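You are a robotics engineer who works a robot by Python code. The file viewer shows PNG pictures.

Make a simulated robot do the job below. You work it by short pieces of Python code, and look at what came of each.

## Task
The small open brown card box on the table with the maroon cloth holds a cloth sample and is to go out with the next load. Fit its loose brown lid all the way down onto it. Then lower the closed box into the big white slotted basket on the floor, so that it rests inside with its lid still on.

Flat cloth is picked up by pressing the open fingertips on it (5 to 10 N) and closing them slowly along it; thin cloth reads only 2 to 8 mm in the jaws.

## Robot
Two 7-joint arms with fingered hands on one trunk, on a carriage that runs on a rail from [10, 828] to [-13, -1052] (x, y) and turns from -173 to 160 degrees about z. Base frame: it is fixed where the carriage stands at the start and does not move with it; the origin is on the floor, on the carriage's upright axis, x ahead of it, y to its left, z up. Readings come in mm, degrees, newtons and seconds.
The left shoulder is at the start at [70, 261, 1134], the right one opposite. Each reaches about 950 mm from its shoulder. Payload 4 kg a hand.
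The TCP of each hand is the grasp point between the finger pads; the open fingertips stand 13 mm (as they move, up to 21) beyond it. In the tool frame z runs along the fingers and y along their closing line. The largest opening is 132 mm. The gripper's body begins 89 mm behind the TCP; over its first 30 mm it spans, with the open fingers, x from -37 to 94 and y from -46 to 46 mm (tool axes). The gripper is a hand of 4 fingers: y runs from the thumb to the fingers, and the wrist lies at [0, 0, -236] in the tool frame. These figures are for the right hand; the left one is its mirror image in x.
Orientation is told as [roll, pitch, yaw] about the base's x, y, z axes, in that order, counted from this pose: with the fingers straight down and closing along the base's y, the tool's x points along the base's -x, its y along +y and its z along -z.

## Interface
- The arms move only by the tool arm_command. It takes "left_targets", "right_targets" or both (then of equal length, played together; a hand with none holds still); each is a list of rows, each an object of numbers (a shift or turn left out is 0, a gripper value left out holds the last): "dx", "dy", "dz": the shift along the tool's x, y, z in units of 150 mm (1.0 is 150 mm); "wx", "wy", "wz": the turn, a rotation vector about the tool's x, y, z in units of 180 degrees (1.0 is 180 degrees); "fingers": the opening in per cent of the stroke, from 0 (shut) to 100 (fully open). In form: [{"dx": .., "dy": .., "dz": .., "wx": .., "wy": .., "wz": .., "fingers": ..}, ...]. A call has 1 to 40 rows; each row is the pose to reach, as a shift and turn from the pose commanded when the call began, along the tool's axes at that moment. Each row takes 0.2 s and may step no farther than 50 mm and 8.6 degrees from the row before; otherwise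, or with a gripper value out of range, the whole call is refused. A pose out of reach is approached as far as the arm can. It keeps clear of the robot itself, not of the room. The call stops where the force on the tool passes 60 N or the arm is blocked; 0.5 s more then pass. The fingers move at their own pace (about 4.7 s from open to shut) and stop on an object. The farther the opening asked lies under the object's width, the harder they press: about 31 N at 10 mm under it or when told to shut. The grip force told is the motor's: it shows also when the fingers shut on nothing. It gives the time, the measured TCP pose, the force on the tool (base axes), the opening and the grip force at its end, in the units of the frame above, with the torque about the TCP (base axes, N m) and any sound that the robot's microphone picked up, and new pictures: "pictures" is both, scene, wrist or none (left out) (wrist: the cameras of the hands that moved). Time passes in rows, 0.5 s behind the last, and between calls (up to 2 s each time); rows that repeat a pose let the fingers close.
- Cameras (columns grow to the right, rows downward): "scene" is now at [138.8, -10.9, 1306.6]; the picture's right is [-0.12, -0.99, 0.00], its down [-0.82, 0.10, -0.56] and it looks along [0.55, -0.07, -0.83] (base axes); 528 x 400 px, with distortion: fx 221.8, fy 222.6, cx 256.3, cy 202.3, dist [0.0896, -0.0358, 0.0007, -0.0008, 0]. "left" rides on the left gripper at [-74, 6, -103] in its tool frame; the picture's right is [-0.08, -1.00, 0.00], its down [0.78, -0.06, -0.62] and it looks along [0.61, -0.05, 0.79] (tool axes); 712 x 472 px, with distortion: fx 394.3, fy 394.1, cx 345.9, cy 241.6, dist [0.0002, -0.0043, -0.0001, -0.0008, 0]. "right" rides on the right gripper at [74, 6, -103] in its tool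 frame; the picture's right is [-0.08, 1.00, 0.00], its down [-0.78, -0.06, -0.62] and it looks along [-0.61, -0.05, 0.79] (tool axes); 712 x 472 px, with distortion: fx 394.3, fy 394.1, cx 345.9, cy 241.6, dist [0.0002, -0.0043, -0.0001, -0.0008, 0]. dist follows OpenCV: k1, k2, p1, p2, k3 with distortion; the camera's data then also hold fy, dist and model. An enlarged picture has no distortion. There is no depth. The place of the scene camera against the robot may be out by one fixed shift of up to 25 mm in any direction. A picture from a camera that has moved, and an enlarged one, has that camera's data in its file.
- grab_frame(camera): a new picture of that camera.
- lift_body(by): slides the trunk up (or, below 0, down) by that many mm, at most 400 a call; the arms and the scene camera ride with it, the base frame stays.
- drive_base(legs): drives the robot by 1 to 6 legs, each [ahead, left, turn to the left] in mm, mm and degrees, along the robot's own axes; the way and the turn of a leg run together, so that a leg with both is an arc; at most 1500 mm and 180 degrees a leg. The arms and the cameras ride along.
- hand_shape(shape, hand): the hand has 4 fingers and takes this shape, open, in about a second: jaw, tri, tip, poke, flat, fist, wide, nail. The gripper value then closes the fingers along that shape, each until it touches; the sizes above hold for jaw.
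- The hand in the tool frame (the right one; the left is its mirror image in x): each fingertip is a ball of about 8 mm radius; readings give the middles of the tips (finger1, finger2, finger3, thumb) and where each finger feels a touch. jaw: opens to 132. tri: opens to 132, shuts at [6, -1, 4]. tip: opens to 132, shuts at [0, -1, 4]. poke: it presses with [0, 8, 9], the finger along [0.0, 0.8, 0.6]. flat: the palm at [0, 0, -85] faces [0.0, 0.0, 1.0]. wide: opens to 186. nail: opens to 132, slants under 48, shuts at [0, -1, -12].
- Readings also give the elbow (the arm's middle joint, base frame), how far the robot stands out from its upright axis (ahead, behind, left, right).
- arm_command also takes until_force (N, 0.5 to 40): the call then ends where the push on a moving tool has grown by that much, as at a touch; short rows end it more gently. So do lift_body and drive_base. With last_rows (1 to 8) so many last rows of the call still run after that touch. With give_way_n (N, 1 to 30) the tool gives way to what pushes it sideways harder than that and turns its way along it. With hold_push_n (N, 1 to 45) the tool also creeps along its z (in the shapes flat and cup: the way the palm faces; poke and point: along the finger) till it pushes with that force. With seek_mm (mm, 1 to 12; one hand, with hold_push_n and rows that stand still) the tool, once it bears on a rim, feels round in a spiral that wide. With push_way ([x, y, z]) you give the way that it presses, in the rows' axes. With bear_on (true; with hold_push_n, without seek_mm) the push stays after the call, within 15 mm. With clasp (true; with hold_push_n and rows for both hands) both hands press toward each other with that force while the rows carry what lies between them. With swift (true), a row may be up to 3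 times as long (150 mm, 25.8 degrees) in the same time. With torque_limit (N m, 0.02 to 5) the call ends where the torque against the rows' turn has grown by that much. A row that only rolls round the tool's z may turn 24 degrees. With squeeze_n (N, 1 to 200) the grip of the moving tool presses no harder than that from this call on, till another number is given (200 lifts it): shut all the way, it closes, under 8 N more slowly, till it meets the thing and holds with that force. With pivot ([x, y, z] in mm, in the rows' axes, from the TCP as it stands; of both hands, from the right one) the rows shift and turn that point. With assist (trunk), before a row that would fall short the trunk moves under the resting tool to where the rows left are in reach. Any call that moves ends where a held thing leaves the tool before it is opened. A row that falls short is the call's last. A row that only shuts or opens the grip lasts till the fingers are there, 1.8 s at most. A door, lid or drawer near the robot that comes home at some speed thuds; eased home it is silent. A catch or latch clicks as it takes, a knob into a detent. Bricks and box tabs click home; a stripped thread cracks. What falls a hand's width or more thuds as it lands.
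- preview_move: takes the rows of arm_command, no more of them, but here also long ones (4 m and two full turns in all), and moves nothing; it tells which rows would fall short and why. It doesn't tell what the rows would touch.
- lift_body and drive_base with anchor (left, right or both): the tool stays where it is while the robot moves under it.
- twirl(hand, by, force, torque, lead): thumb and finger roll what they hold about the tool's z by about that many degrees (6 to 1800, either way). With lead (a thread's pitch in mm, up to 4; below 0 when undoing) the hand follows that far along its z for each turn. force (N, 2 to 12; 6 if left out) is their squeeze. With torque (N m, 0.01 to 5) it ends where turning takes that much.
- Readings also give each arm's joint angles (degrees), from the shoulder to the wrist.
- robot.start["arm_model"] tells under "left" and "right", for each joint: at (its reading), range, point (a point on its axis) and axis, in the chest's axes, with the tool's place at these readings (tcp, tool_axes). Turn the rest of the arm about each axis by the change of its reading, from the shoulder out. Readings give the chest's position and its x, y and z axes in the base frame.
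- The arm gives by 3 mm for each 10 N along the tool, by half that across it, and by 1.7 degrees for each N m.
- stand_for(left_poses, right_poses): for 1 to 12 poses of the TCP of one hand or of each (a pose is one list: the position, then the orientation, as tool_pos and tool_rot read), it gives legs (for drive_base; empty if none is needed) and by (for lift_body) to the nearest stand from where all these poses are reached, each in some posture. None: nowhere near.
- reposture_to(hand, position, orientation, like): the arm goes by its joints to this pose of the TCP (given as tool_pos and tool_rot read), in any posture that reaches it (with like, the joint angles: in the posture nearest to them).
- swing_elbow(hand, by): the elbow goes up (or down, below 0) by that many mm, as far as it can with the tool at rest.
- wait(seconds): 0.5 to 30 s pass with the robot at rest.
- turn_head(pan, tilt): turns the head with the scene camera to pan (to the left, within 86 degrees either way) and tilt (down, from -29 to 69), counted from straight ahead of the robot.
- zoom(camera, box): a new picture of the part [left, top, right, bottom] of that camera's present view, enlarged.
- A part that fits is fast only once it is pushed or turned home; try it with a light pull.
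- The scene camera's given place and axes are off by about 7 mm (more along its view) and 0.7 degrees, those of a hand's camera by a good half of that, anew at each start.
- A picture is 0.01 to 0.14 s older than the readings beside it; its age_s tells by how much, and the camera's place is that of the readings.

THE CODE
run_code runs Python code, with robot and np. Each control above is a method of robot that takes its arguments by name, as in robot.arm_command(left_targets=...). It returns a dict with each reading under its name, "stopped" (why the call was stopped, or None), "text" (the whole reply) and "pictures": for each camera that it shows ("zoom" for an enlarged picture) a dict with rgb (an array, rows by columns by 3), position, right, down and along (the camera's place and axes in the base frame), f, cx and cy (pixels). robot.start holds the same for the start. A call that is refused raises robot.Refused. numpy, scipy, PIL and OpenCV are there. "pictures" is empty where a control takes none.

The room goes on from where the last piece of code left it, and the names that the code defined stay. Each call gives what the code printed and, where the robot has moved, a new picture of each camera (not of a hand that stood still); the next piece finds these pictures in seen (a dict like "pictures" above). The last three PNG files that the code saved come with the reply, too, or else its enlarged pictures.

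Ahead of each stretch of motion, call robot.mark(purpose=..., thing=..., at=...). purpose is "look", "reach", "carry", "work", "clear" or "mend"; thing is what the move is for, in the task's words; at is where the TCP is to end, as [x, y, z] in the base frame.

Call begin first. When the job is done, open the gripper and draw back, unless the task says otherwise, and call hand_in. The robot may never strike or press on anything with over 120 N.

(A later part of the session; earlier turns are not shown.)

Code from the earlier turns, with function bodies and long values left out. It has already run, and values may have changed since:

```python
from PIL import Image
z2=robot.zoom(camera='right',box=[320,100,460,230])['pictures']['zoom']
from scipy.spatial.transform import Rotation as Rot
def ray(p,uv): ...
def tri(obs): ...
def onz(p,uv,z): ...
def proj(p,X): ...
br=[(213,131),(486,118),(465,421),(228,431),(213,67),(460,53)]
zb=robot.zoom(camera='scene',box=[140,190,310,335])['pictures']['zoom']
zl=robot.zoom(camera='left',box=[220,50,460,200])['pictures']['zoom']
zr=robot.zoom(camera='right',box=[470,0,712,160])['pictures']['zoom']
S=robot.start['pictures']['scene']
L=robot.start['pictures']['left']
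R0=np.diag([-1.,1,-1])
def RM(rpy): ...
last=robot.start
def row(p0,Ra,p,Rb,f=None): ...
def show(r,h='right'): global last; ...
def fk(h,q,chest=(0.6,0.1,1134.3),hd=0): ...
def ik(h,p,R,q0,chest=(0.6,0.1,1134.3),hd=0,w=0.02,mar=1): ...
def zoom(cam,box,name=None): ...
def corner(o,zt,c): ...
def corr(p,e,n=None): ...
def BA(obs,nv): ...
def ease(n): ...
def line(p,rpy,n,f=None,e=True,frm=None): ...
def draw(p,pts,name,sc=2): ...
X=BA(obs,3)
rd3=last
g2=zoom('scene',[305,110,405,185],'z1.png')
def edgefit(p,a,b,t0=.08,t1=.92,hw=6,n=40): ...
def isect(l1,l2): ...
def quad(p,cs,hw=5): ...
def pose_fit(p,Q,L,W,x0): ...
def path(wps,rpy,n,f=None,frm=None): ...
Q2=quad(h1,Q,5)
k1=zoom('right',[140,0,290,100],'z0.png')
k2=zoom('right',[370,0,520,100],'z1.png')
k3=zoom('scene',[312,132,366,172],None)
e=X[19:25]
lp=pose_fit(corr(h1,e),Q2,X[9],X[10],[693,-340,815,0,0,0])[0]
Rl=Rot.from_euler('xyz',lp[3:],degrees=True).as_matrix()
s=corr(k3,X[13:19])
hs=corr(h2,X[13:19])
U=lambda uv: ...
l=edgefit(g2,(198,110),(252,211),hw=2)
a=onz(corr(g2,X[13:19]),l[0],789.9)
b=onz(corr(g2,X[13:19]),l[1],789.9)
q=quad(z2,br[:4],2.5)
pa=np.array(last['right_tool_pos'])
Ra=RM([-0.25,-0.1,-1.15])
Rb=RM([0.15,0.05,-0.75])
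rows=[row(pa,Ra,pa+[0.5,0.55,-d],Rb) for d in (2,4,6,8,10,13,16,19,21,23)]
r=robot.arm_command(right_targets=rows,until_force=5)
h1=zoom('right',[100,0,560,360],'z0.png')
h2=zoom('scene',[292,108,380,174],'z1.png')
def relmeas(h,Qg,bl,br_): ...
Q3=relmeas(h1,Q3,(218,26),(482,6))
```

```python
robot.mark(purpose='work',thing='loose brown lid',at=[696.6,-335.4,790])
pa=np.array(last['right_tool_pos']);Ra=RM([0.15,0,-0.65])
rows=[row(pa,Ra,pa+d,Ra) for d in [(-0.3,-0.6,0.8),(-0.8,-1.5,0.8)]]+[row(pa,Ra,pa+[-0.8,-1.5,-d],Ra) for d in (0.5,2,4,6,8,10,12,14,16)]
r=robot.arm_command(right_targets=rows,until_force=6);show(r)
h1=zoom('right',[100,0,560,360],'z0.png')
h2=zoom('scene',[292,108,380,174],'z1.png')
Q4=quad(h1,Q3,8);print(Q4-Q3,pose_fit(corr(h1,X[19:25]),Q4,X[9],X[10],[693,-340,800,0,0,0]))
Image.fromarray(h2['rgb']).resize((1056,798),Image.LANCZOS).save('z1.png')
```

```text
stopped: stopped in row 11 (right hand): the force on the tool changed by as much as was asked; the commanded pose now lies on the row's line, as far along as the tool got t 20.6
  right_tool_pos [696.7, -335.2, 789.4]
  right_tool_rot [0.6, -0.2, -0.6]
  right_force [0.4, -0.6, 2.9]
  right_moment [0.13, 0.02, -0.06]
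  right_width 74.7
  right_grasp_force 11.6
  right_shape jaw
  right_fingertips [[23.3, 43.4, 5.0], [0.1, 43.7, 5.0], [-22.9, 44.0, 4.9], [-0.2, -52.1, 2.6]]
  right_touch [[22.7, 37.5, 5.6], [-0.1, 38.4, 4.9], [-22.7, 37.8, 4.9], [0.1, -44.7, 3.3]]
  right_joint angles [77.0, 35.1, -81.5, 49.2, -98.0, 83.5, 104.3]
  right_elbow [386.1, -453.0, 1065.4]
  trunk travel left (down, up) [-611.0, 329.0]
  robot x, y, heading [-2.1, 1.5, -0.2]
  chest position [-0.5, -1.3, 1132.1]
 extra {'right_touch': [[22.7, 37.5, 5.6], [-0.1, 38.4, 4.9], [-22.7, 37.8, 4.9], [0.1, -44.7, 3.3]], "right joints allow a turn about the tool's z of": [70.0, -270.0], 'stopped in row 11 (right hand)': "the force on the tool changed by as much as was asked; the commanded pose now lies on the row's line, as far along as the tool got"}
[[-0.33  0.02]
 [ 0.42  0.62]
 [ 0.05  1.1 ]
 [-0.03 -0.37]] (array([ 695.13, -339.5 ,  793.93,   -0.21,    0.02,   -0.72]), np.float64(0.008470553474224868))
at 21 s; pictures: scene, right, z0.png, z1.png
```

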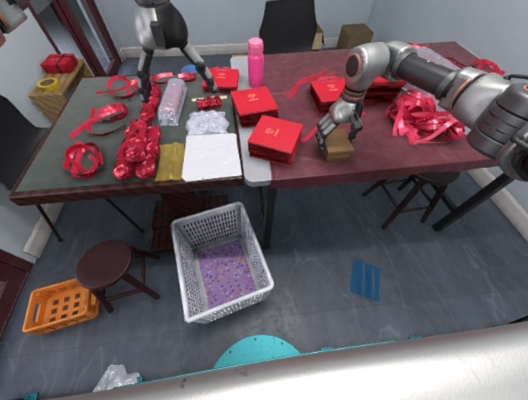

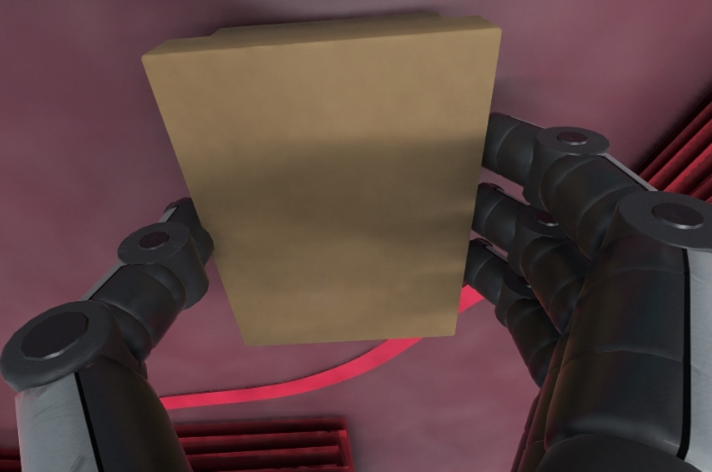

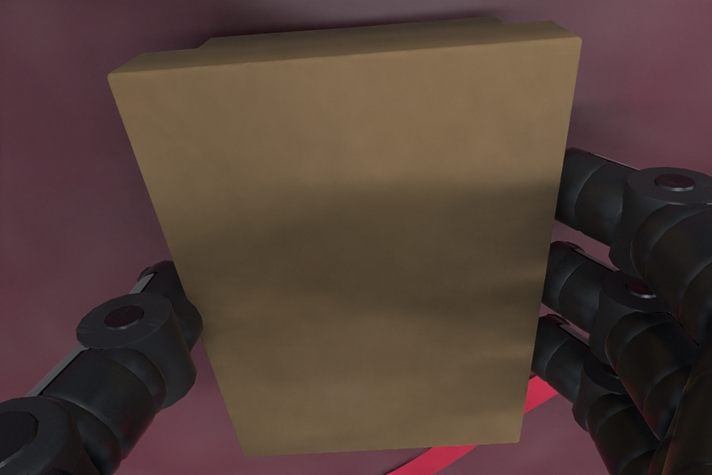

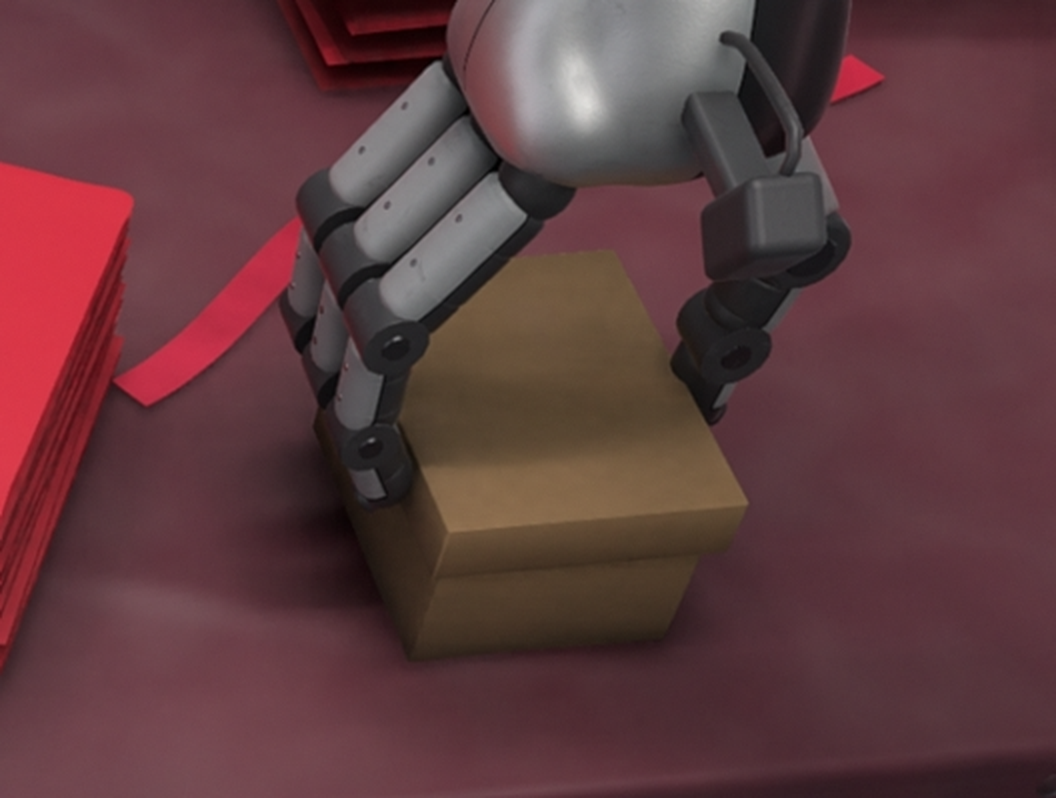

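```python
robot.mark(purpose='work',thing='loose brown lid',at=[696.7,-335.2,788])
h2a=h2
r=robot.arm_command(right_targets=[{}]*4,hold_push_n=10);show(r)
h1=zoom('right',[100,0,560,360],'z0.png')
h2=zoom('scene',[292,108,380,174],'z1.png')
Q5=quad(h1,Q4,10);print(Q5-Q4,pose_fit(corr(h1,X[19:25]),Q5,X[9],X[10],[693,-340,800,0,0,0]))
Image.fromarray(h2['rgb']).resize((1056,798),Image.LANCZOS).save('z1.png')
for h in (h2a,h2):
    print(edgefit(h,U((612,250)),U((748,504)),hw=3),edgefit(h,U((450,532)),U((748,504)),hw=3))
```

```text
stopped: None t 21.6
  right_tool_pos [696.4, -336.6, 789.3]
  right_tool_rot [0.7, -0.4, -0.6]
  right_force [0.4, -1.4, 8.5]
  right_mean force [0.67, -0.45, 6.9]
  right_moment [0.14, 0.01, -0.01]
  right_width 74.5
  right_grasp_force 11.8
  right_shape jaw
  right_fingertips [[23.3, 43.4, 5.0], [0.1, 43.7, 5.0], [-22.9, 44.0, 4.9], [-0.2, -52.1, 2.6]]
  right_touch [[23.2, 37.7, 5.4], [0.3, 37.8, 4.9], [-23.2, 38.4, 4.7], [0.4, -45.3, 2.9]]
  right_joint angles [76.8, 35.1, -81.5, 49.1, -98.0, 83.2, 104.2]
  right_elbow [385.6, -453.0, 1064.0]
  trunk travel left (down, up) [-611.0, 329.0]
  robot x, y, heading [-2.1, 1.5, -0.2]
  chest position [-1.5, 0.7, 1133.3]
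 extra {'left_mean force': [0.08, -0.33, -0.08], 'right_mean force': [0.67, -0.45, 6.9], 'right_touch': [[23.2, 37.7, 5.4], [0.3, 37.8, 4.9], [-23.2, 38.4, 4.7], [0.4, -45.3, 2.9]], "right joints allow a turn about the tool's z of": [70.0, -270.0]}
[[-1.45  0.84]
 [ 0.78  0.78]
 [ 0.15  1.32]
 [-0.37  0.74]] (array([ 694.73, -339.06,  793.5 ,    0.  ,   -0.04,   -0.62]), np.float64(0.029894547025789316))
(array([306.43, 124.39]), array([374.19, 251.51])) (array([224.75, 265.78]), array([373.79, 252.19]))
(array([305.11, 125.09]), array([372.83, 252.24])) (array([224.85, 266.79]), array([373.95, 253.83]))
at 22 s; pictures: scene, z0.png, z1.png
```

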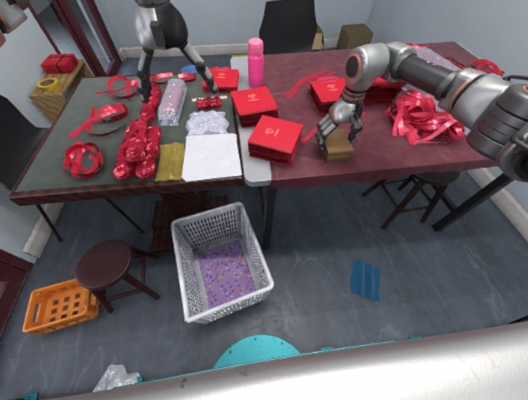

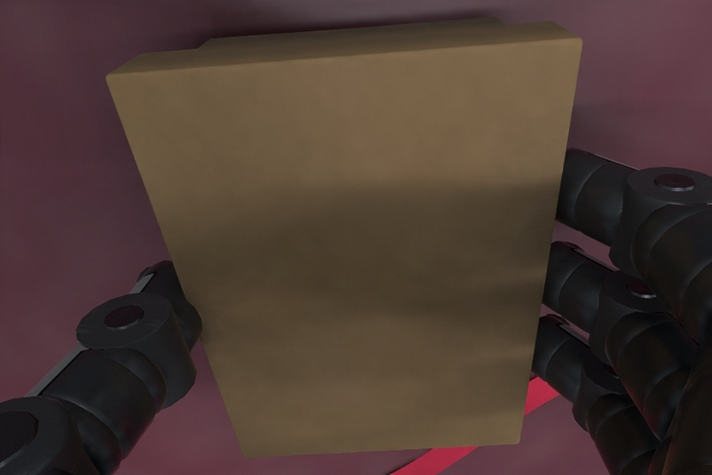

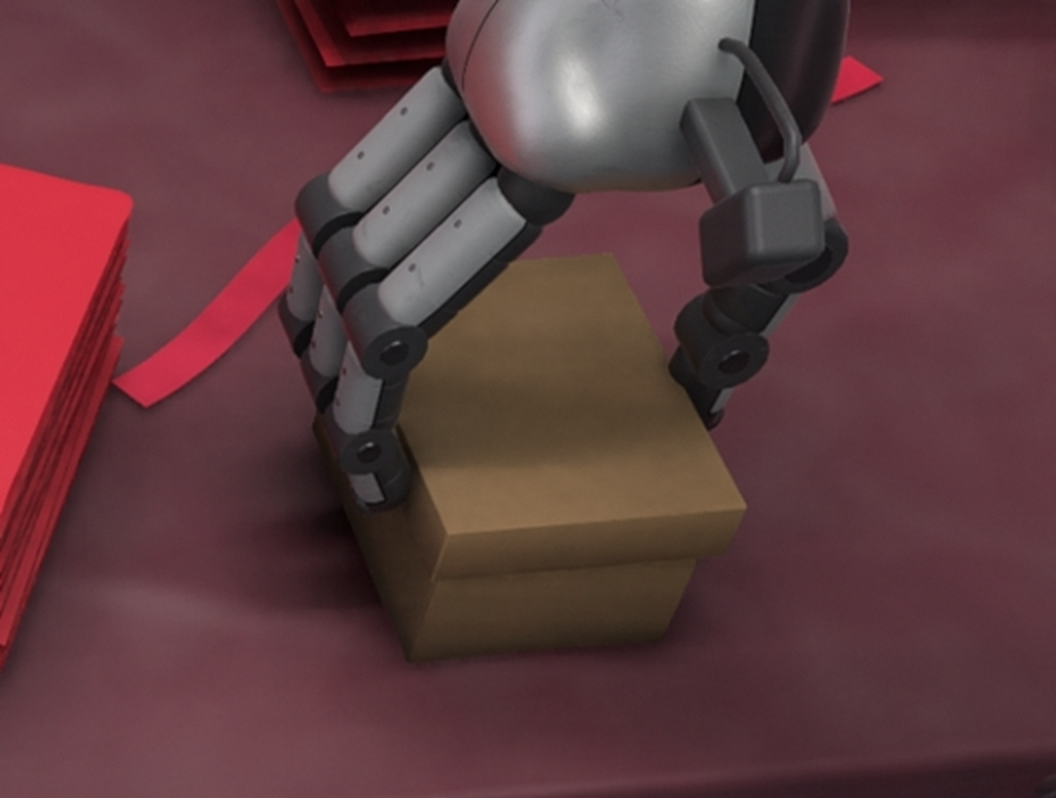

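```python
g=robot.grab_frame(camera='right')['pictures']['right'];gc=corr(g,X[19:25]);hs=corr(h2,X[13:19])
pa=np.array(last['right_tool_pos']);Ra=RM(last['right_tool_rot'])
for n,a,b in [('thumb dip',(152,240),(733,360)),('f1 dip',(572,136),(368,452)),('f1 pip',(680,216),(395,352)),('thumb mcp',(44,341),(824,250))]:
    P,er=tri([(gc,a),(hs,U(b))]);print(n,Ra.T@(P-pa),er)
Image.fromarray(np.clip(zoom('right',[0,150,300,420])['rgb']*2.,0,255).astype(np.uint8)).save('z0.png')
Image.fromarray(np.clip(zoom('right',[430,80,712,340])['rgb']*2.,0,255).astype(np.uint8)).save('z1.png')
```

```text
thumb dip [ 14.83 -49.36 -20.99] [0.1, 0.1]
f1 dip [ 32.7   56.07 -13.63] [0.4, 0.4]
f1 pip [ 33.4   58.21 -48.06] [0.2, 0.2]
thumb mcp [  4.74 -68.68 -46.14] [1.2, 1.2]
at 22 s; pictures: z0.png, z1.png
```

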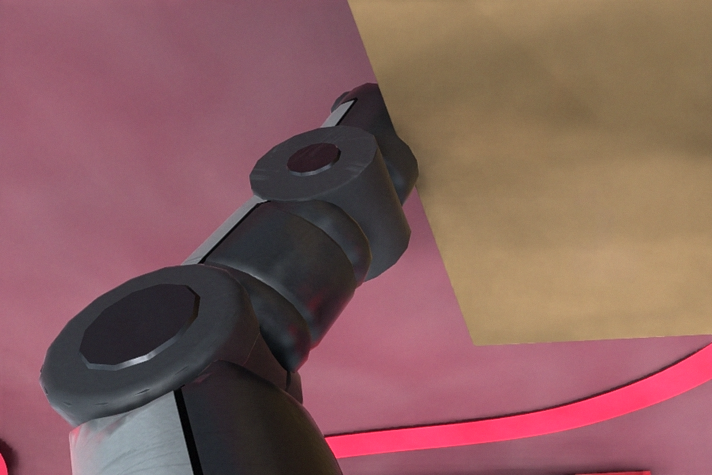

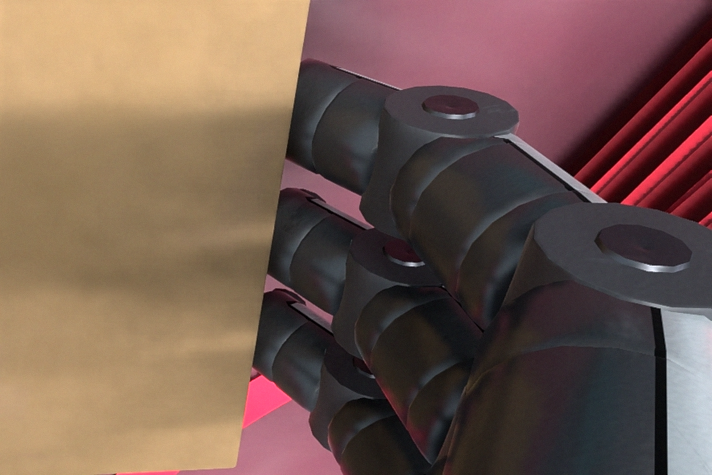

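```python
robot.mark(purpose='reach',thing='closed brown card box',at=[696,-339.5,764])
pa=np.array(last['right_tool_pos']);Ra=RM([0.45,-0.2,-0.6]);Rb=RM([0.1,0,-0.6])
rows=[dict(fingers=80)]+[row(pa,Ra,pa+d,Rb,80) for d in [(-0.2,-3,-6),(-0.4,-4,-16),(-0.5,-4,-24)]]
r=robot.arm_command(right_targets=rows);show(r)
m0=zoom('scene',[292,108,380,174]);n0=robot.grab_frame(camera='right')['pictures']['right']
if np.linalg.norm(r['right_force'])<3 and 'right_touch' not in r:
    r=robot.arm_command(right_targets=[dict(fingers=42)],squeeze_n=10);show(r)
h2=zoom('scene',[292,108,380,174])
Image.fromarray(m0['rgb']).resize((1056,798),Image.LANCZOS).save('z0.png')
Image.fromarray(h2['rgb']).resize((1056,798),Image.LANCZOS).save('z1.png')
```

```text
stopped: None t 24.9
  right_tool_pos [695.4, -342.5, 759.5]
  right_tool_rot [0.0, 0.2, -0.6]
  right_force [-0.1, -0.5, 0.3]
  right_moment [-0.04, 0.0, 0.04]
  right_width 103.7
  right_grasp_force 0.1
  right_shape jaw
  right_fingertips [[23.1, 61.0, 6.4], [0.3, 61.7, 5.6], [-22.8, 60.7, 4.9], [0.7, -62.6, 3.8]]
  right_joint angles [74.9, 34.2, -82.0, 46.6, -98.6, 81.4, 102.8]
  right_elbow [384.5, -445.5, 1050.9]
  trunk travel left (down, up) [-610.0, 330.0]
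  robot x, y, heading [-2.1, 1.5, -0.2]
  chest position [0.1, -0.9, 1133.2]
 extra {"right joints allow a turn about the tool's z of": [70.0, -270.0]}
stopped: None t 26.6
  right_tool_pos [695.5, -342.6, 759.6]
  right_tool_rot [0.0, 0.2, -0.6]
  right_force [0.4, 0.1, 0.8]
  right_mean force [0.21, -0.06, -0.08]
  right_moment [0.04, -0.04, -0.02]
  right_width 69.7
  right_grasp_force 9.9
  right_shape jaw
  right_fingertips [[23.2, 40.0, 5.2], [0.6, 40.2, 5.1], [-23.1, 40.1, 4.8], [0.0, -47.6, 2.1]]
  right_touch [[22.7, 34.6, 4.9], [0.4, 33.8, 4.9], [-22.9, 33.9, 5.2], [-0.9, -41.7, -18.4]]
  right_joint angles [74.9, 34.2, -82.0, 46.6, -98.6, 81.3, 102.9]
  right_elbow [384.5, -445.5, 1050.9]
  trunk travel left (down, up) [-610.0, 330.0]
  robot x, y, heading [-2.1, 1.5, -0.2]
  chest position [-0.1, -0.8, 1133.2]
 extra {'left_mean force': [0.11, 0.07, -0.1], 'right_mean force': [0.21, -0.06, -0.08], 'right_touch': [[22.7, 34.6, 4.9], [0.4, 33.8, 4.9], [-22.9, 33.9, 5.2], [-0.9, -41.7, -18.4]], "right joints allow a turn about the tool's z of": [70.0, -270.0]}
at 27 s; pictures: scene, right, z0.png, z1.png
```

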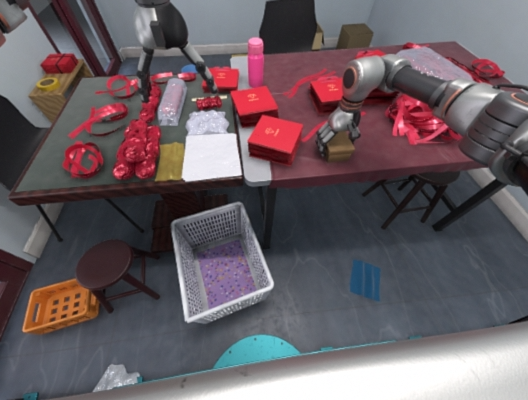

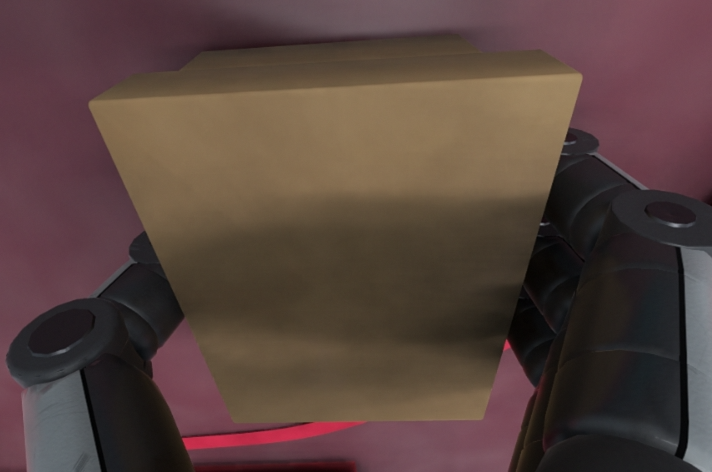

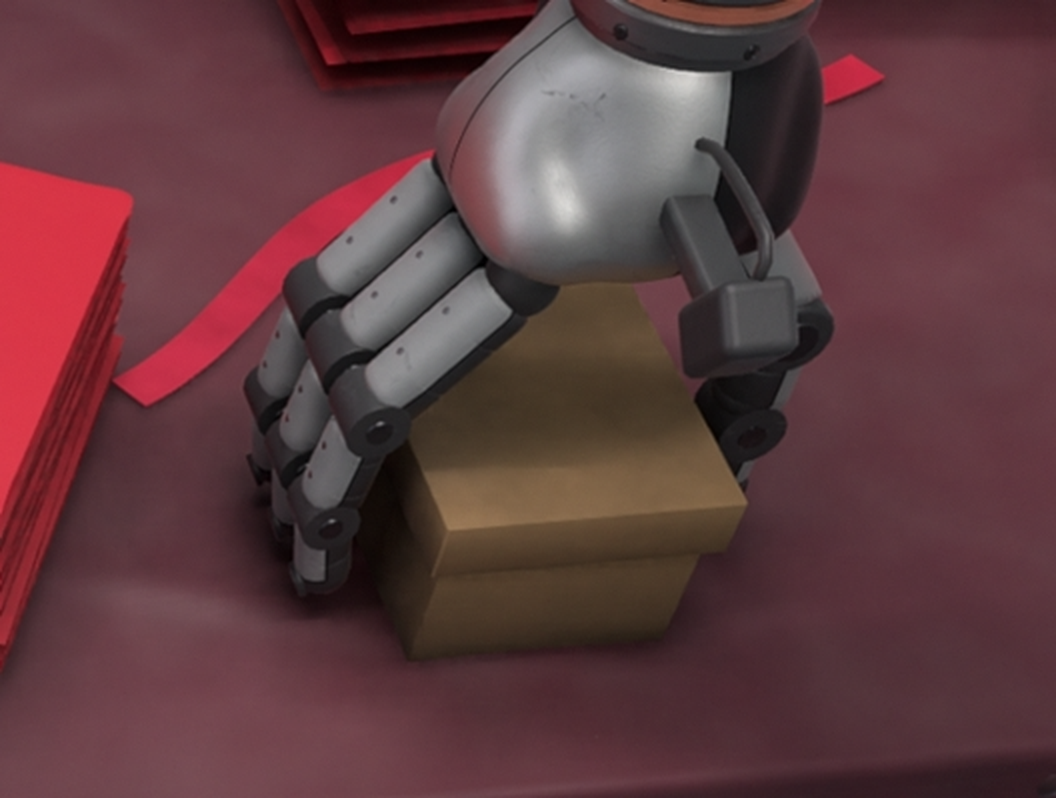

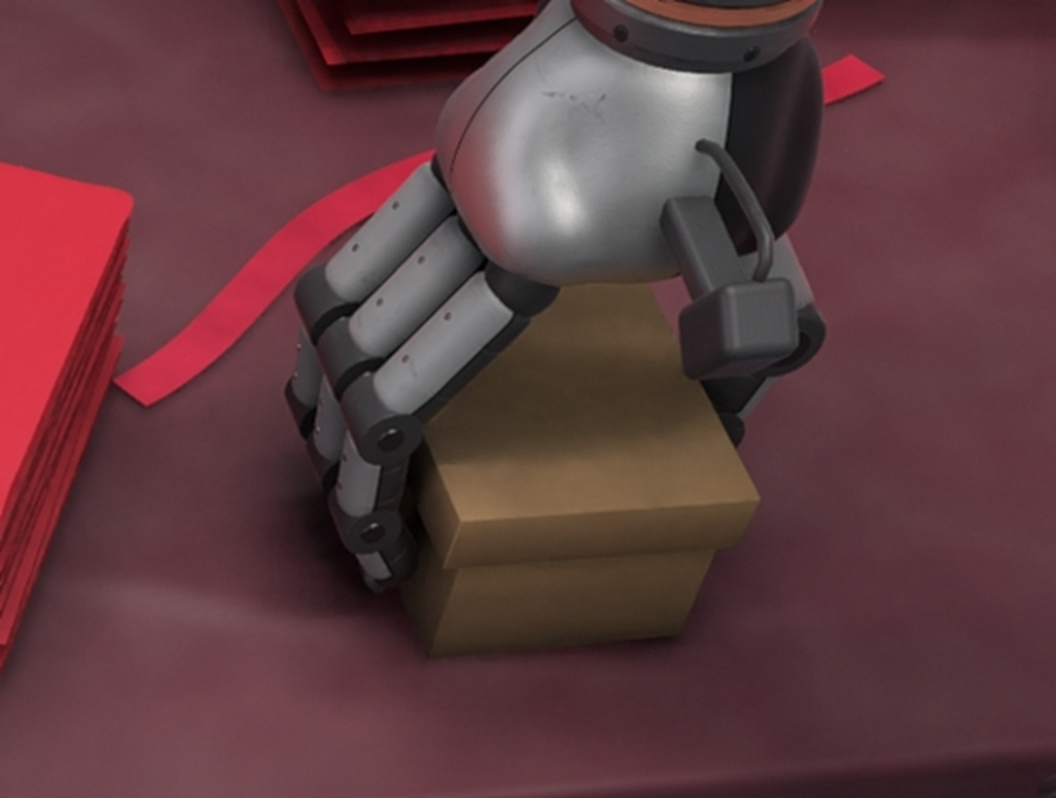

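```python
def meas2(g,Qg,bl,br_,t=((.08,.92),(.05,.9),(.05,.4),(.05,.9))):
    p=corr(g,X[19:25]);E=[edgefit(g,Qg[i],Qg[(i+1)%4],hw=4) for i in range(4)];q=np.array([isect(E[i-1],E[i]) for i in range(4)])
    lp,er=pose_fit(p,q,X[9],X[10],[693,-340,795,0,0,0]);print('lid',q.ravel(),lp,er)
    for zt in (740,741,742,743):
        a=onz(p,bl,zt);b=onz(p,br_,zt);print(zt,(a+b)/2,np.linalg.norm(a-b),np.degrees(np.arctan2(-(b-a)[0],(b-a)[1])))
    return q
g=seen['right'];Q6=meas2(g,[(88,102),(583,73),(484,419),(232,421)],(202,51),(455,34))
Image.fromarray(n0['rgb']).save('z0.png')
k3=zoom('scene',[312,132,366,172]);Image.fromarray(np.clip(k3['rgb']*1.6,0,255).astype(np.uint8)).resize((1056,798),Image.LANCZOS).save('z1.png')
k1=zoom('right',[60,0,610,200]);Image.fromarray(np.clip(k1['rgb']*1.6,0,255).astype(np.uint8)).resize((1424,950),Image.LANCZOS).save('z2.png')
```

```text
lid [ 85.53 100.68 584.13  72.45 482.35 419.41 233.39 422.95] [ 695.48 -343.39  797.11    0.75   -0.03   -1.13] 0.060969170315931145
740 [ 645.8  -345.26  740.  ] 72.68144130445162 -0.9923813062367834
741 [ 645.61 -345.19  741.  ] 72.09569902228948 -0.9923813062368902
742 [ 645.42 -345.13  742.  ] 71.50995674012738 -0.9923813062368156
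743 [ 645.23 -345.07  743.  ] 70.92421445796533 -0.992381306236831
at 27 s; pictures: z0.png, z1.png, z2.png
```

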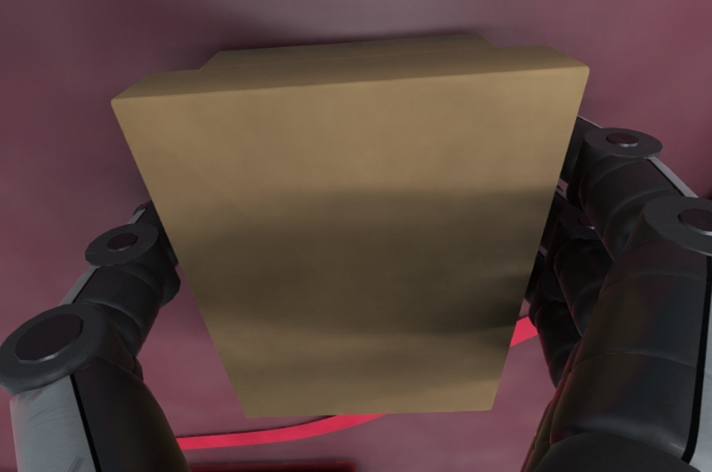

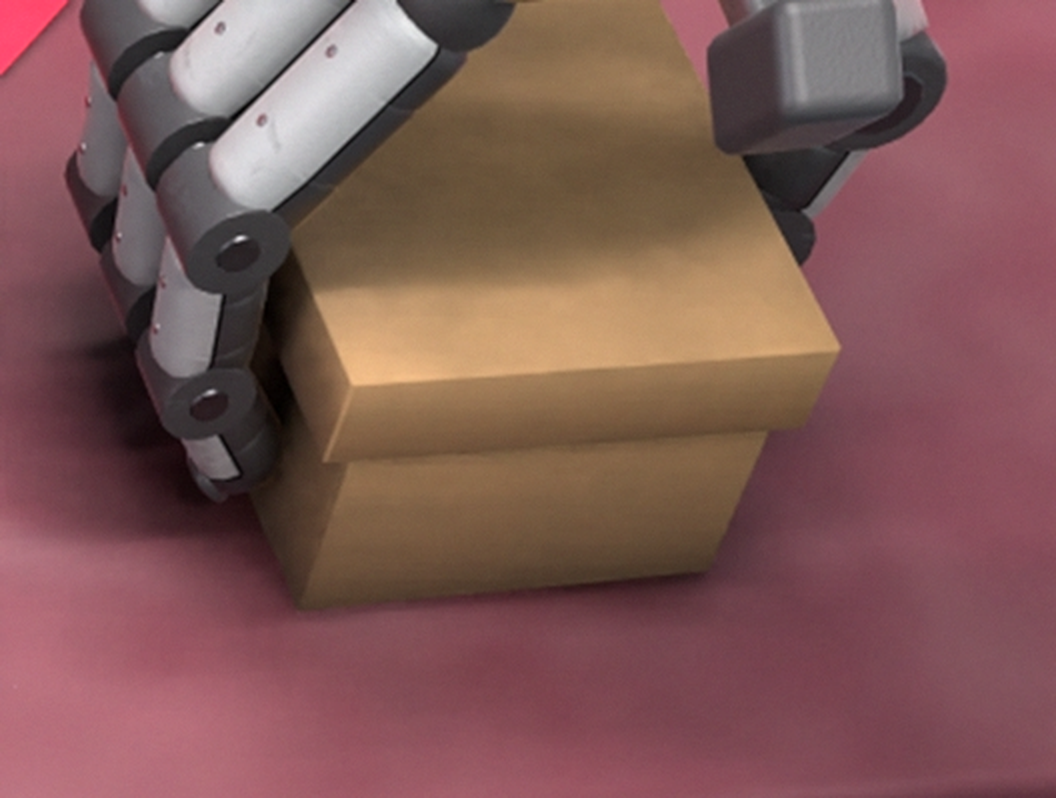

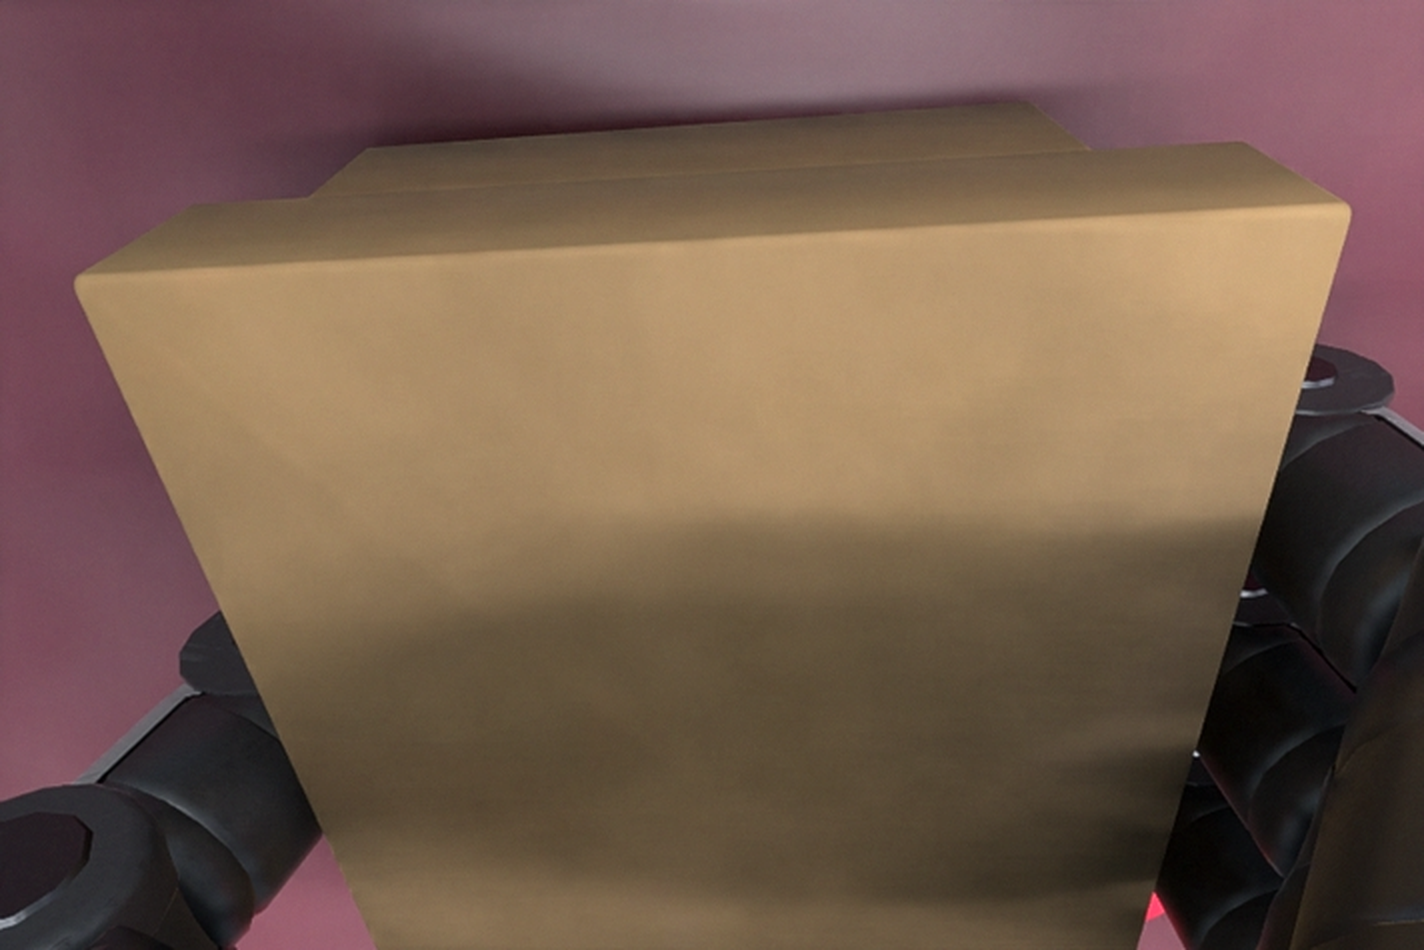

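```python
meas2(n0,[(110,100),(590,66),(491,409),(246,417)],(220,52),(474,34))
e=X[13:19];zbc=corr(zb,e);Sc=corr(S,e)
print(tri([(zbc,(160,363)),(zl,(157,386))]),tri([(zbc,(396,272)),(zl,(641,326))]))
print('purple',tri([(zbc,(183,177)),(corr(zr,X[19:25]),(415,52))]),tri([(zbc,(171,166)),(corr(zr,X[19:25]),(437,88))]))
print('rim',[onz(zbc,uv,290) for uv in [(160,363),(398,272),(307,35),(110,90)]])
print('edge',[onz(Sc,uv,741) for uv in [(12,197),(243,179),(270,182),(400,172)]])
print('edgeL',[onz(L,uv,741) for uv in [(0,50),(275,75),(485,95),(565,130),(712,140)]])
Cz=Rot.from_euler('z',-40,degrees=True).as_matrix();rel=Cz@[480,115,0];print(rel)
rows=path([(692,-342.5,790),(660,-339,818),(580,-315,824),(rel[0],rel[1],822)],[0,0,62],13)
print(robot.preview_move(right_targets=rows)['text'])
pa=np.array(last['right_tool_pos']);Ra=RM(last['right_tool_rot'])
print(robot.preview_move(right_targets=rows+[row(pa,Ra,[rel[0],rel[1],z],RM([0,0,62])) for z in (700,600,500,450,400,370,340)])['text'])
q=np.array(last['right_joint angles'])
for p,y in [((660,-339,818),10),((580,-315,824),30),((rel[0],rel[1],822),62)]+[((rel[0],rel[1],z),62) for z in (700,600,500,400,370)]:
    q,er=ik('right',np.array(p),RM([0,0,y]),q);print(p,q,fk('right',q,hd=40)[2][3])
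```

```text
lid [108.23  98.93 591.23  65.4  490.63 410.11 245.34 417.25] [ 695.69 -340.6   793.97    0.14   -0.03   -0.62] 0.12479082246920768
740 [ 646.13 -340.29  740.  ] 72.64804423449601 -0.7797157730947315
741 [ 645.94 -340.27  741.  ] 72.060678275368 -0.7797157730946812
742 [ 645.75 -340.25  742.  ] 71.47331231624001 -0.7797157730947213
743 [ 645.56 -340.23  743.  ] 70.885946357112 -0.7797157730946702
(array([285.29, 252.24, 313.03]), [2.3, 2.3]) (array([ 365.48, -102.61,  318.54]), [8.1, 8.1])
purple (array([696.6 , 301.62,  -0.8 ]), [2.1, 2.1]) (array([725.55, 328.43,   2.22]), [3.4, 3.4])
rim [array([288.69, 260.44, 290.  ]), array([ 369.46, -100.61,  290.  ]), array([832.44,  -0.28, 290.  ]), array([756.59, 371.3 , 290.  ])]
edge [array([627.24, 671.47, 741.  ]), array([612.36, -12.89, 741.  ]), array([588.16, -99.4 , 741.  ]), array([ 572.68, -526.8 ,  741.  ])]
edgeL [array([630.34, 415.66, 741.  ]), array([627.58, 173.94, 741.  ]), array([624.96, -23.09, 741.  ]), array([ 597.56, -112.94,  741.  ]), array([ 599.37, -267.38,  741.  ])]
[ 441.62 -220.44    0.  ]
every row is in reach
right fingertips at the last pose, as now bent (base frame): [[396.0, -221.0, 817.0], [407.0, -201.0, 817.0], [417.0, -180.0, 817.0], [484.0, -242.0, 819.0]]
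every row is in reach
right fingertips at the last pose, as now bent (base frame): [[395.0, -222.0, 335.0], [406.0, -202.0, 335.0], [417.0, -181.0, 335.0], [484.0, -243.0, 337.0]]
(660, -339, 818) [ 78.48  41.91 -81.89  62.9  -97.77  86.43 100.64] [ 591.54 -139.61 1079.14]
(580, -315, 824) [ 77.65  50.47 -82.87  85.02 -97.59  86.91  94.27] [ 590.09 -195.43 1082.31]
(np.float64(441.62190781106153), np.float64(-220.4429416908564), 822) [  76.54   50.89  -85.7   114.24 -100.25   87.85   91.23] [ 588.79 -198.87 1076.29]
(np.float64(441.62190781106153), np.float64(-220.4429416908564), 700) [  66.18   48.06  -91.33  106.61 -111.12   76.64   89.26] [ 577.35 -191.21 1023.67]
(np.float64(441.62190781106153), np.float64(-220.4429416908564), 600) [  58.16   43.47  -94.46   95.45 -117.26   67.07   86.56] [ 561.22 -175.31  978.27]
(np.float64(441.62190781106153), np.float64(-220.4429416908564), 500) [  50.37   36.77  -95.99   79.57 -120.     56.98   81.64] [ 534.87 -150.98  929.54]
(np.float64(441.62190781106153), np.float64(-220.4429416908564), 400) [  42.06   27.16  -95.01   56.83 -117.79   46.14   71.06] [ 489.44 -116.33  875.83]
(np.float64(441.62190781106153), np.float64(-220.4429416908564), 370) [  39.27   23.24  -93.75   47.58 -115.49   42.67   65.32] [ 468.88 -102.2   858.46]
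at 27 s; pictures: scene
```

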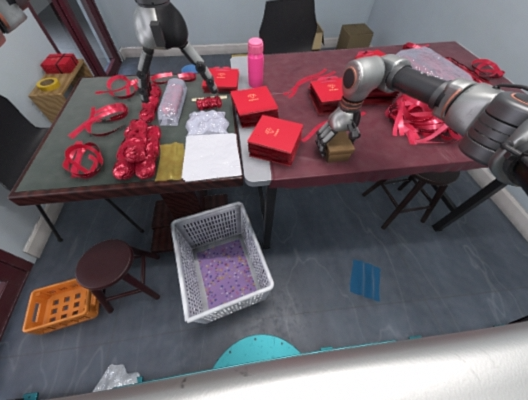

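```python
robot.mark(purpose='carry',thing='closed brown card box',at=[480,115,28])
r=robot.arm_command(right_targets=path([(693,-342.5,785),(668,-340,810)],[0,0,4],5),pictures='wrist');show(r)
g=r['pictures']['right'];q=quad(g,Q6,5);print(q-Q6)
if r['stopped'] is None and np.abs(q-Q6).max()<4 and len(r.get('right_touch',[]))==4:
    r=robot.arm_command(right_targets=path([(580,-315,822),(rel[0],rel[1],812)],[0,0,62],11));show(r)
h2=zoom('scene',[230,130,400,260]);Image.fromarray(h2['rgb']).resize((1056,798),Image.LANCZOS).save('z1.png')
```

```text
stopped: None t 28.0
  right_tool_pos [669.1, -336.8, 810.4]
  right_tool_rot [0.1, -0.1, 3.8]
  right_force [0.2, 0.3, -1.3]
  right_moment [0.01, 0.02, 0.0]
  right_width 69.2
  right_grasp_force 10.5
  right_shape jaw
  right_fingertips [[23.0, 38.3, 6.2], [-0.3, 39.5, 6.1], [-22.9, 38.9, 5.6], [0.2, -48.1, 4.0]]
  right_touch [[23.5, 32.2, 4.8], [0.0, 32.8, 5.0], [-23.6, 32.9, 5.5], [0.2, -40.0, 4.8]]
  right_joint angles [78.1, 40.3, -81.7, 60.1, -98.2, 85.8, 105.6]
  right_elbow [370.6, -475.9, 1073.4]
  trunk travel left (down, up) [-610.0, 330.0]
  robot x, y, heading [-2.1, 1.5, -0.2]
  chest position [0.1, -0.9, 1133.1]
 extra {'right_touch': [[23.5, 32.2, 4.8], [0.0, 32.8, 5.0], [-23.6, 32.9, 5.5], [0.2, -40.0, 4.8]], "right joints allow a turn about the tool's z of": [60.0, -270.0]}
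[[ 3.72  0.25]
 [-2.43 -4.65]
 [ 0.43 -6.77]
 [ 2.19 -0.21]]
at 28 s; pictures: scene, right, z1.png
```

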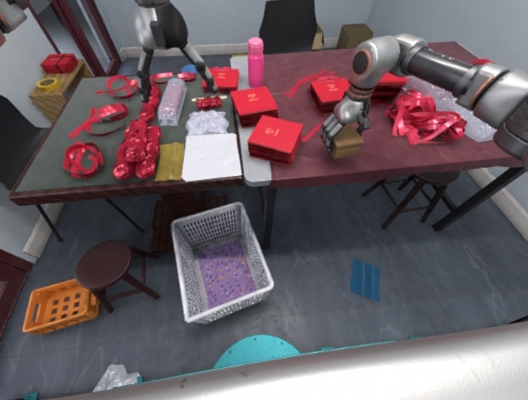

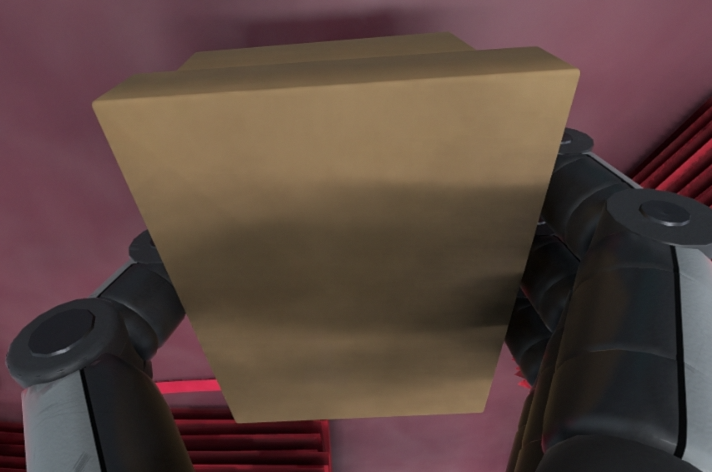

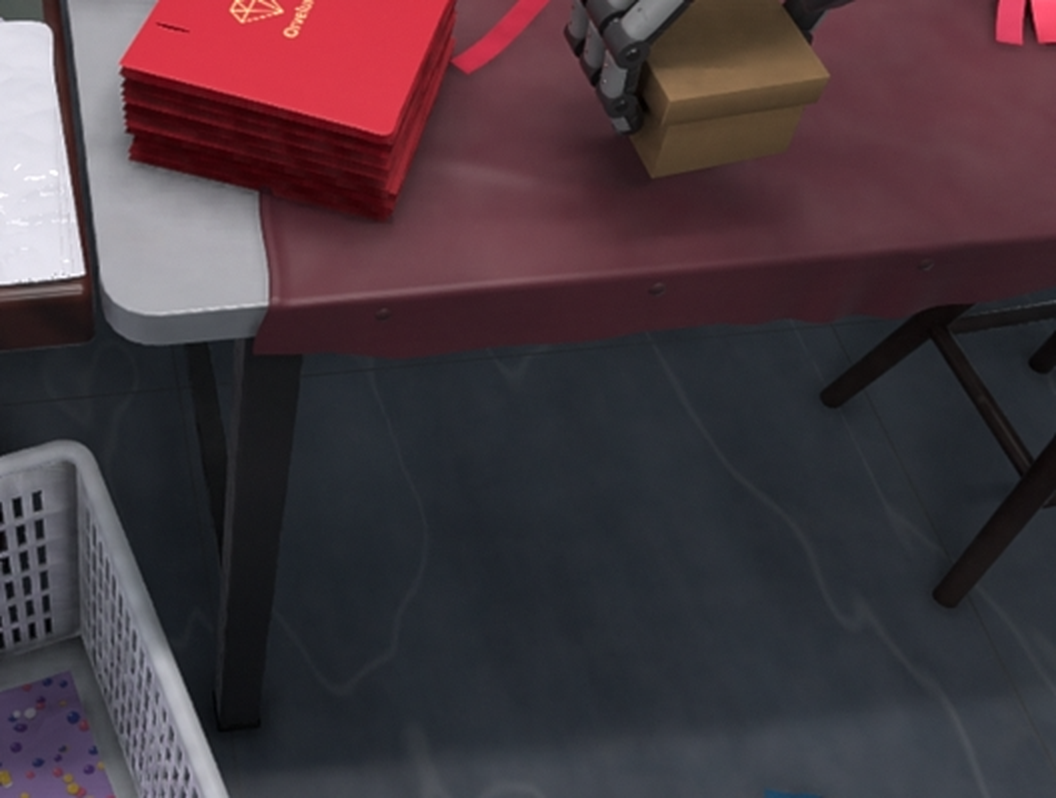

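```python
Q7=quad(seen['right'],q,4)
robot.mark(purpose='carry',thing='closed brown card box',at=[480,115,28])
r=robot.arm_command(right_targets=path([(580,-310,816),(rel[0],rel[1],805)],[0,0,62],11),pictures='wrist');show(r)
q=quad(r['pictures']['right'],Q7,5);print(q-Q7)
if r['stopped'] is None and len(r.get('right_touch',[]))==4:
    r=robot.drive_base(legs=[[0,0,40]]);show(r);print(r['left_tool_pos'],r['left_elbow'])
```

```text
stopped: None t 30.7
  right_tool_pos [441.4, -221.9, 805.7]
  right_tool_rot [0.1, 0.1, 62.4]
  right_force [0.4, -0.2, 0.1]
  right_moment [-0.03, 0.01, -0.02]
  right_width 69.2
  right_grasp_force 9.7
  right_shape jaw
  right_fingertips [[23.0, 38.3, 6.2], [-0.3, 39.5, 6.1], [-22.9, 38.9, 5.6], [0.2, -48.1, 4.0]]
  right_touch [[23.3, 33.0, 4.4], [0.2, 33.1, 5.4], [-23.1, 32.9, 4.8], [0.4, -39.9, 4.3]]
  right_joint angles [75.3, 50.8, -86.5, 113.6, -101.6, 86.5, 90.5]
  right_elbow [323.4, -530.6, 1070.0]
  trunk travel left (down, up) [-610.0, 330.0]
  robot x, y, heading [-2.1, 1.5, -0.2]
  chest position [0.0, -0.9, 1133.1]
 extra {'right_touch': [[23.3, 33.0, 4.4], [0.2, 33.1, 5.4], [-23.1, 32.9, 4.8], [0.4, -39.9, 4.3]], "right joints allow a turn about the tool's z of": [80.0, -260.0]}
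[[-0.23  0.08]
 [-0.07  0.14]
 [-0.12  0.21]
 [-0.17 -0.28]]
stopped: None t 33.1
  right_tool_pos [481.3, 109.3, 804.8]
  right_tool_rot [0.1, 0.1, 101.8]
  right_force [0.2, -0.1, -0.3]
  right_moment [0.02, 0.01, 0.01]
  right_width 69.2
  right_grasp_force 9.8
  right_shape jaw
  right_fingertips [[23.0, 38.3, 6.2], [-0.3, 39.5, 6.1], [-22.9, 38.9, 5.6], [0.2, -48.1, 4.0]]
  right_touch [[22.6, 32.8, 4.3], [0.0, 33.1, 5.0], [-22.3, 33.1, 3.9], [-0.1, -41.1, 4.4]]
  right_joint angles [75.3, 50.8, -86.5, 113.5, -101.7, 86.7, 90.5]
  right_elbow [583.7, -205.7, 1068.9]
  trunk travel left (down, up) [-610.0, 330.0]
  robot x, y, heading [-0.8, 0.6, 39.6]
  chest position [0.3, -1.3, 1133.1]
 extra {'right_touch': [[22.6, 32.8, 4.3], [0.0, 33.1, 5.0], [-22.3, 33.1, 3.9], [-0.1, -41.1, 4.4]]}
[438.4, 505.5, 1016.3] [115.9, 535.8, 1180.5]
at 33 s; pictures: scene, right, left
```

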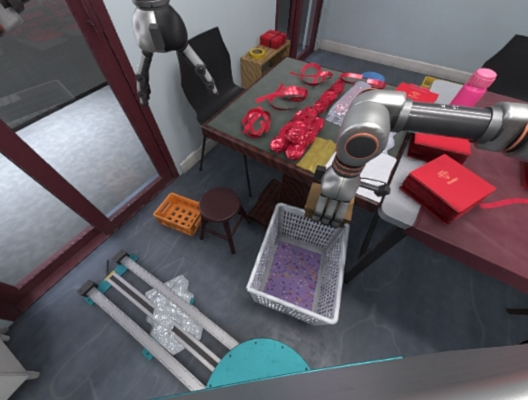

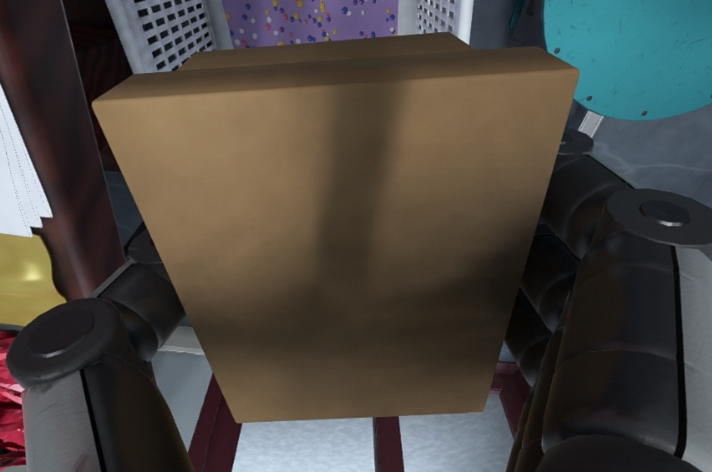

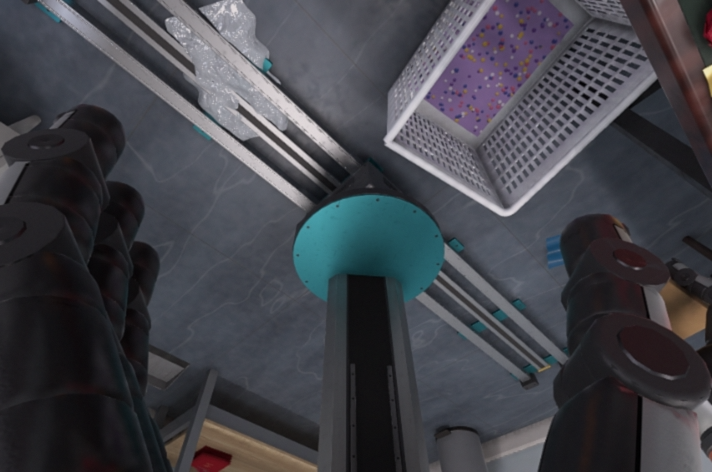

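```python
S2=corr(seen['scene'],X[13:19]);L2=seen['left'];R2=corr(seen['right'],X[19:25])
print('table edge (right cam)',[onz(R2,uv,741) for uv in [(68,0),(98,150),(122,250)]])
print('table edge (left cam)',[onz(L2,uv,730) for uv in [(620,0),(660,82),(712,188)]])
print('rim',tri([(S2,(248,290)),(L2,(384,142))]),tri([(S2,(337,324)),(L2,(506,216))]))
print('purple',tri([(S2,(311,310)),(L2,(477,137))]),tri([(S2,(321,255)),(L2,(573,25))]),tri([(zl,(241,158)),(L2,(426,99))]))
print('stool',tri([(S2,(220,204)),(Sc,(105,264))]))
P=np.array([[481+dx,110+dy,10] for dx,dy in [(0,0),(-29,-61),(51,-44),(29,61),(-51,44)]])
draw(L2,proj(L2,P),'z0.png')
zz=zoom('scene',[200,160,420,340]);draw(zz,proj(corr(zz,X[13:19]),P),'z1.png')
rows=line([480,113,372],[0,0,102],14);print(robot.preview_move(right_targets=rows)['text'])
```

```text
table edge (right cam) [array([591.05,  67.19, 741.  ]), array([594.49, 127.21, 741.  ]), array([595.86, 186.74, 741.  ])]
table edge (left cam) [array([622.21, 358.33, 730.  ]), array([620.59, 263.32, 730.  ]), array([618.43,  98.19, 730.  ])]
rim (array([283.89, 242.59, 291.62]), [4.5, 4.5]) (array([ 366.23, -118.24,  302.5 ]), [4.3, 4.3])
purple (array([420.67, -38.74,  37.41]), [1.4, 1.4]) (array([749.96,  22.72,  -2.65]), [12.4, 12.4]) (array([404.85, 197.7 , 150.36]), [6.9, 6.9])
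stool (array([517.47, 558.57, 413.67]), [4.1, 4.1])
every row is in reach
right fingertips at the last pose, as now bent (base frame): [[447.0, 81.0, 367.0], [443.0, 104.0, 367.0], [438.0, 126.0, 366.0], [528.0, 122.0, 369.0]]
at 33 s; pictures: scene, z0.png, z1.png
```

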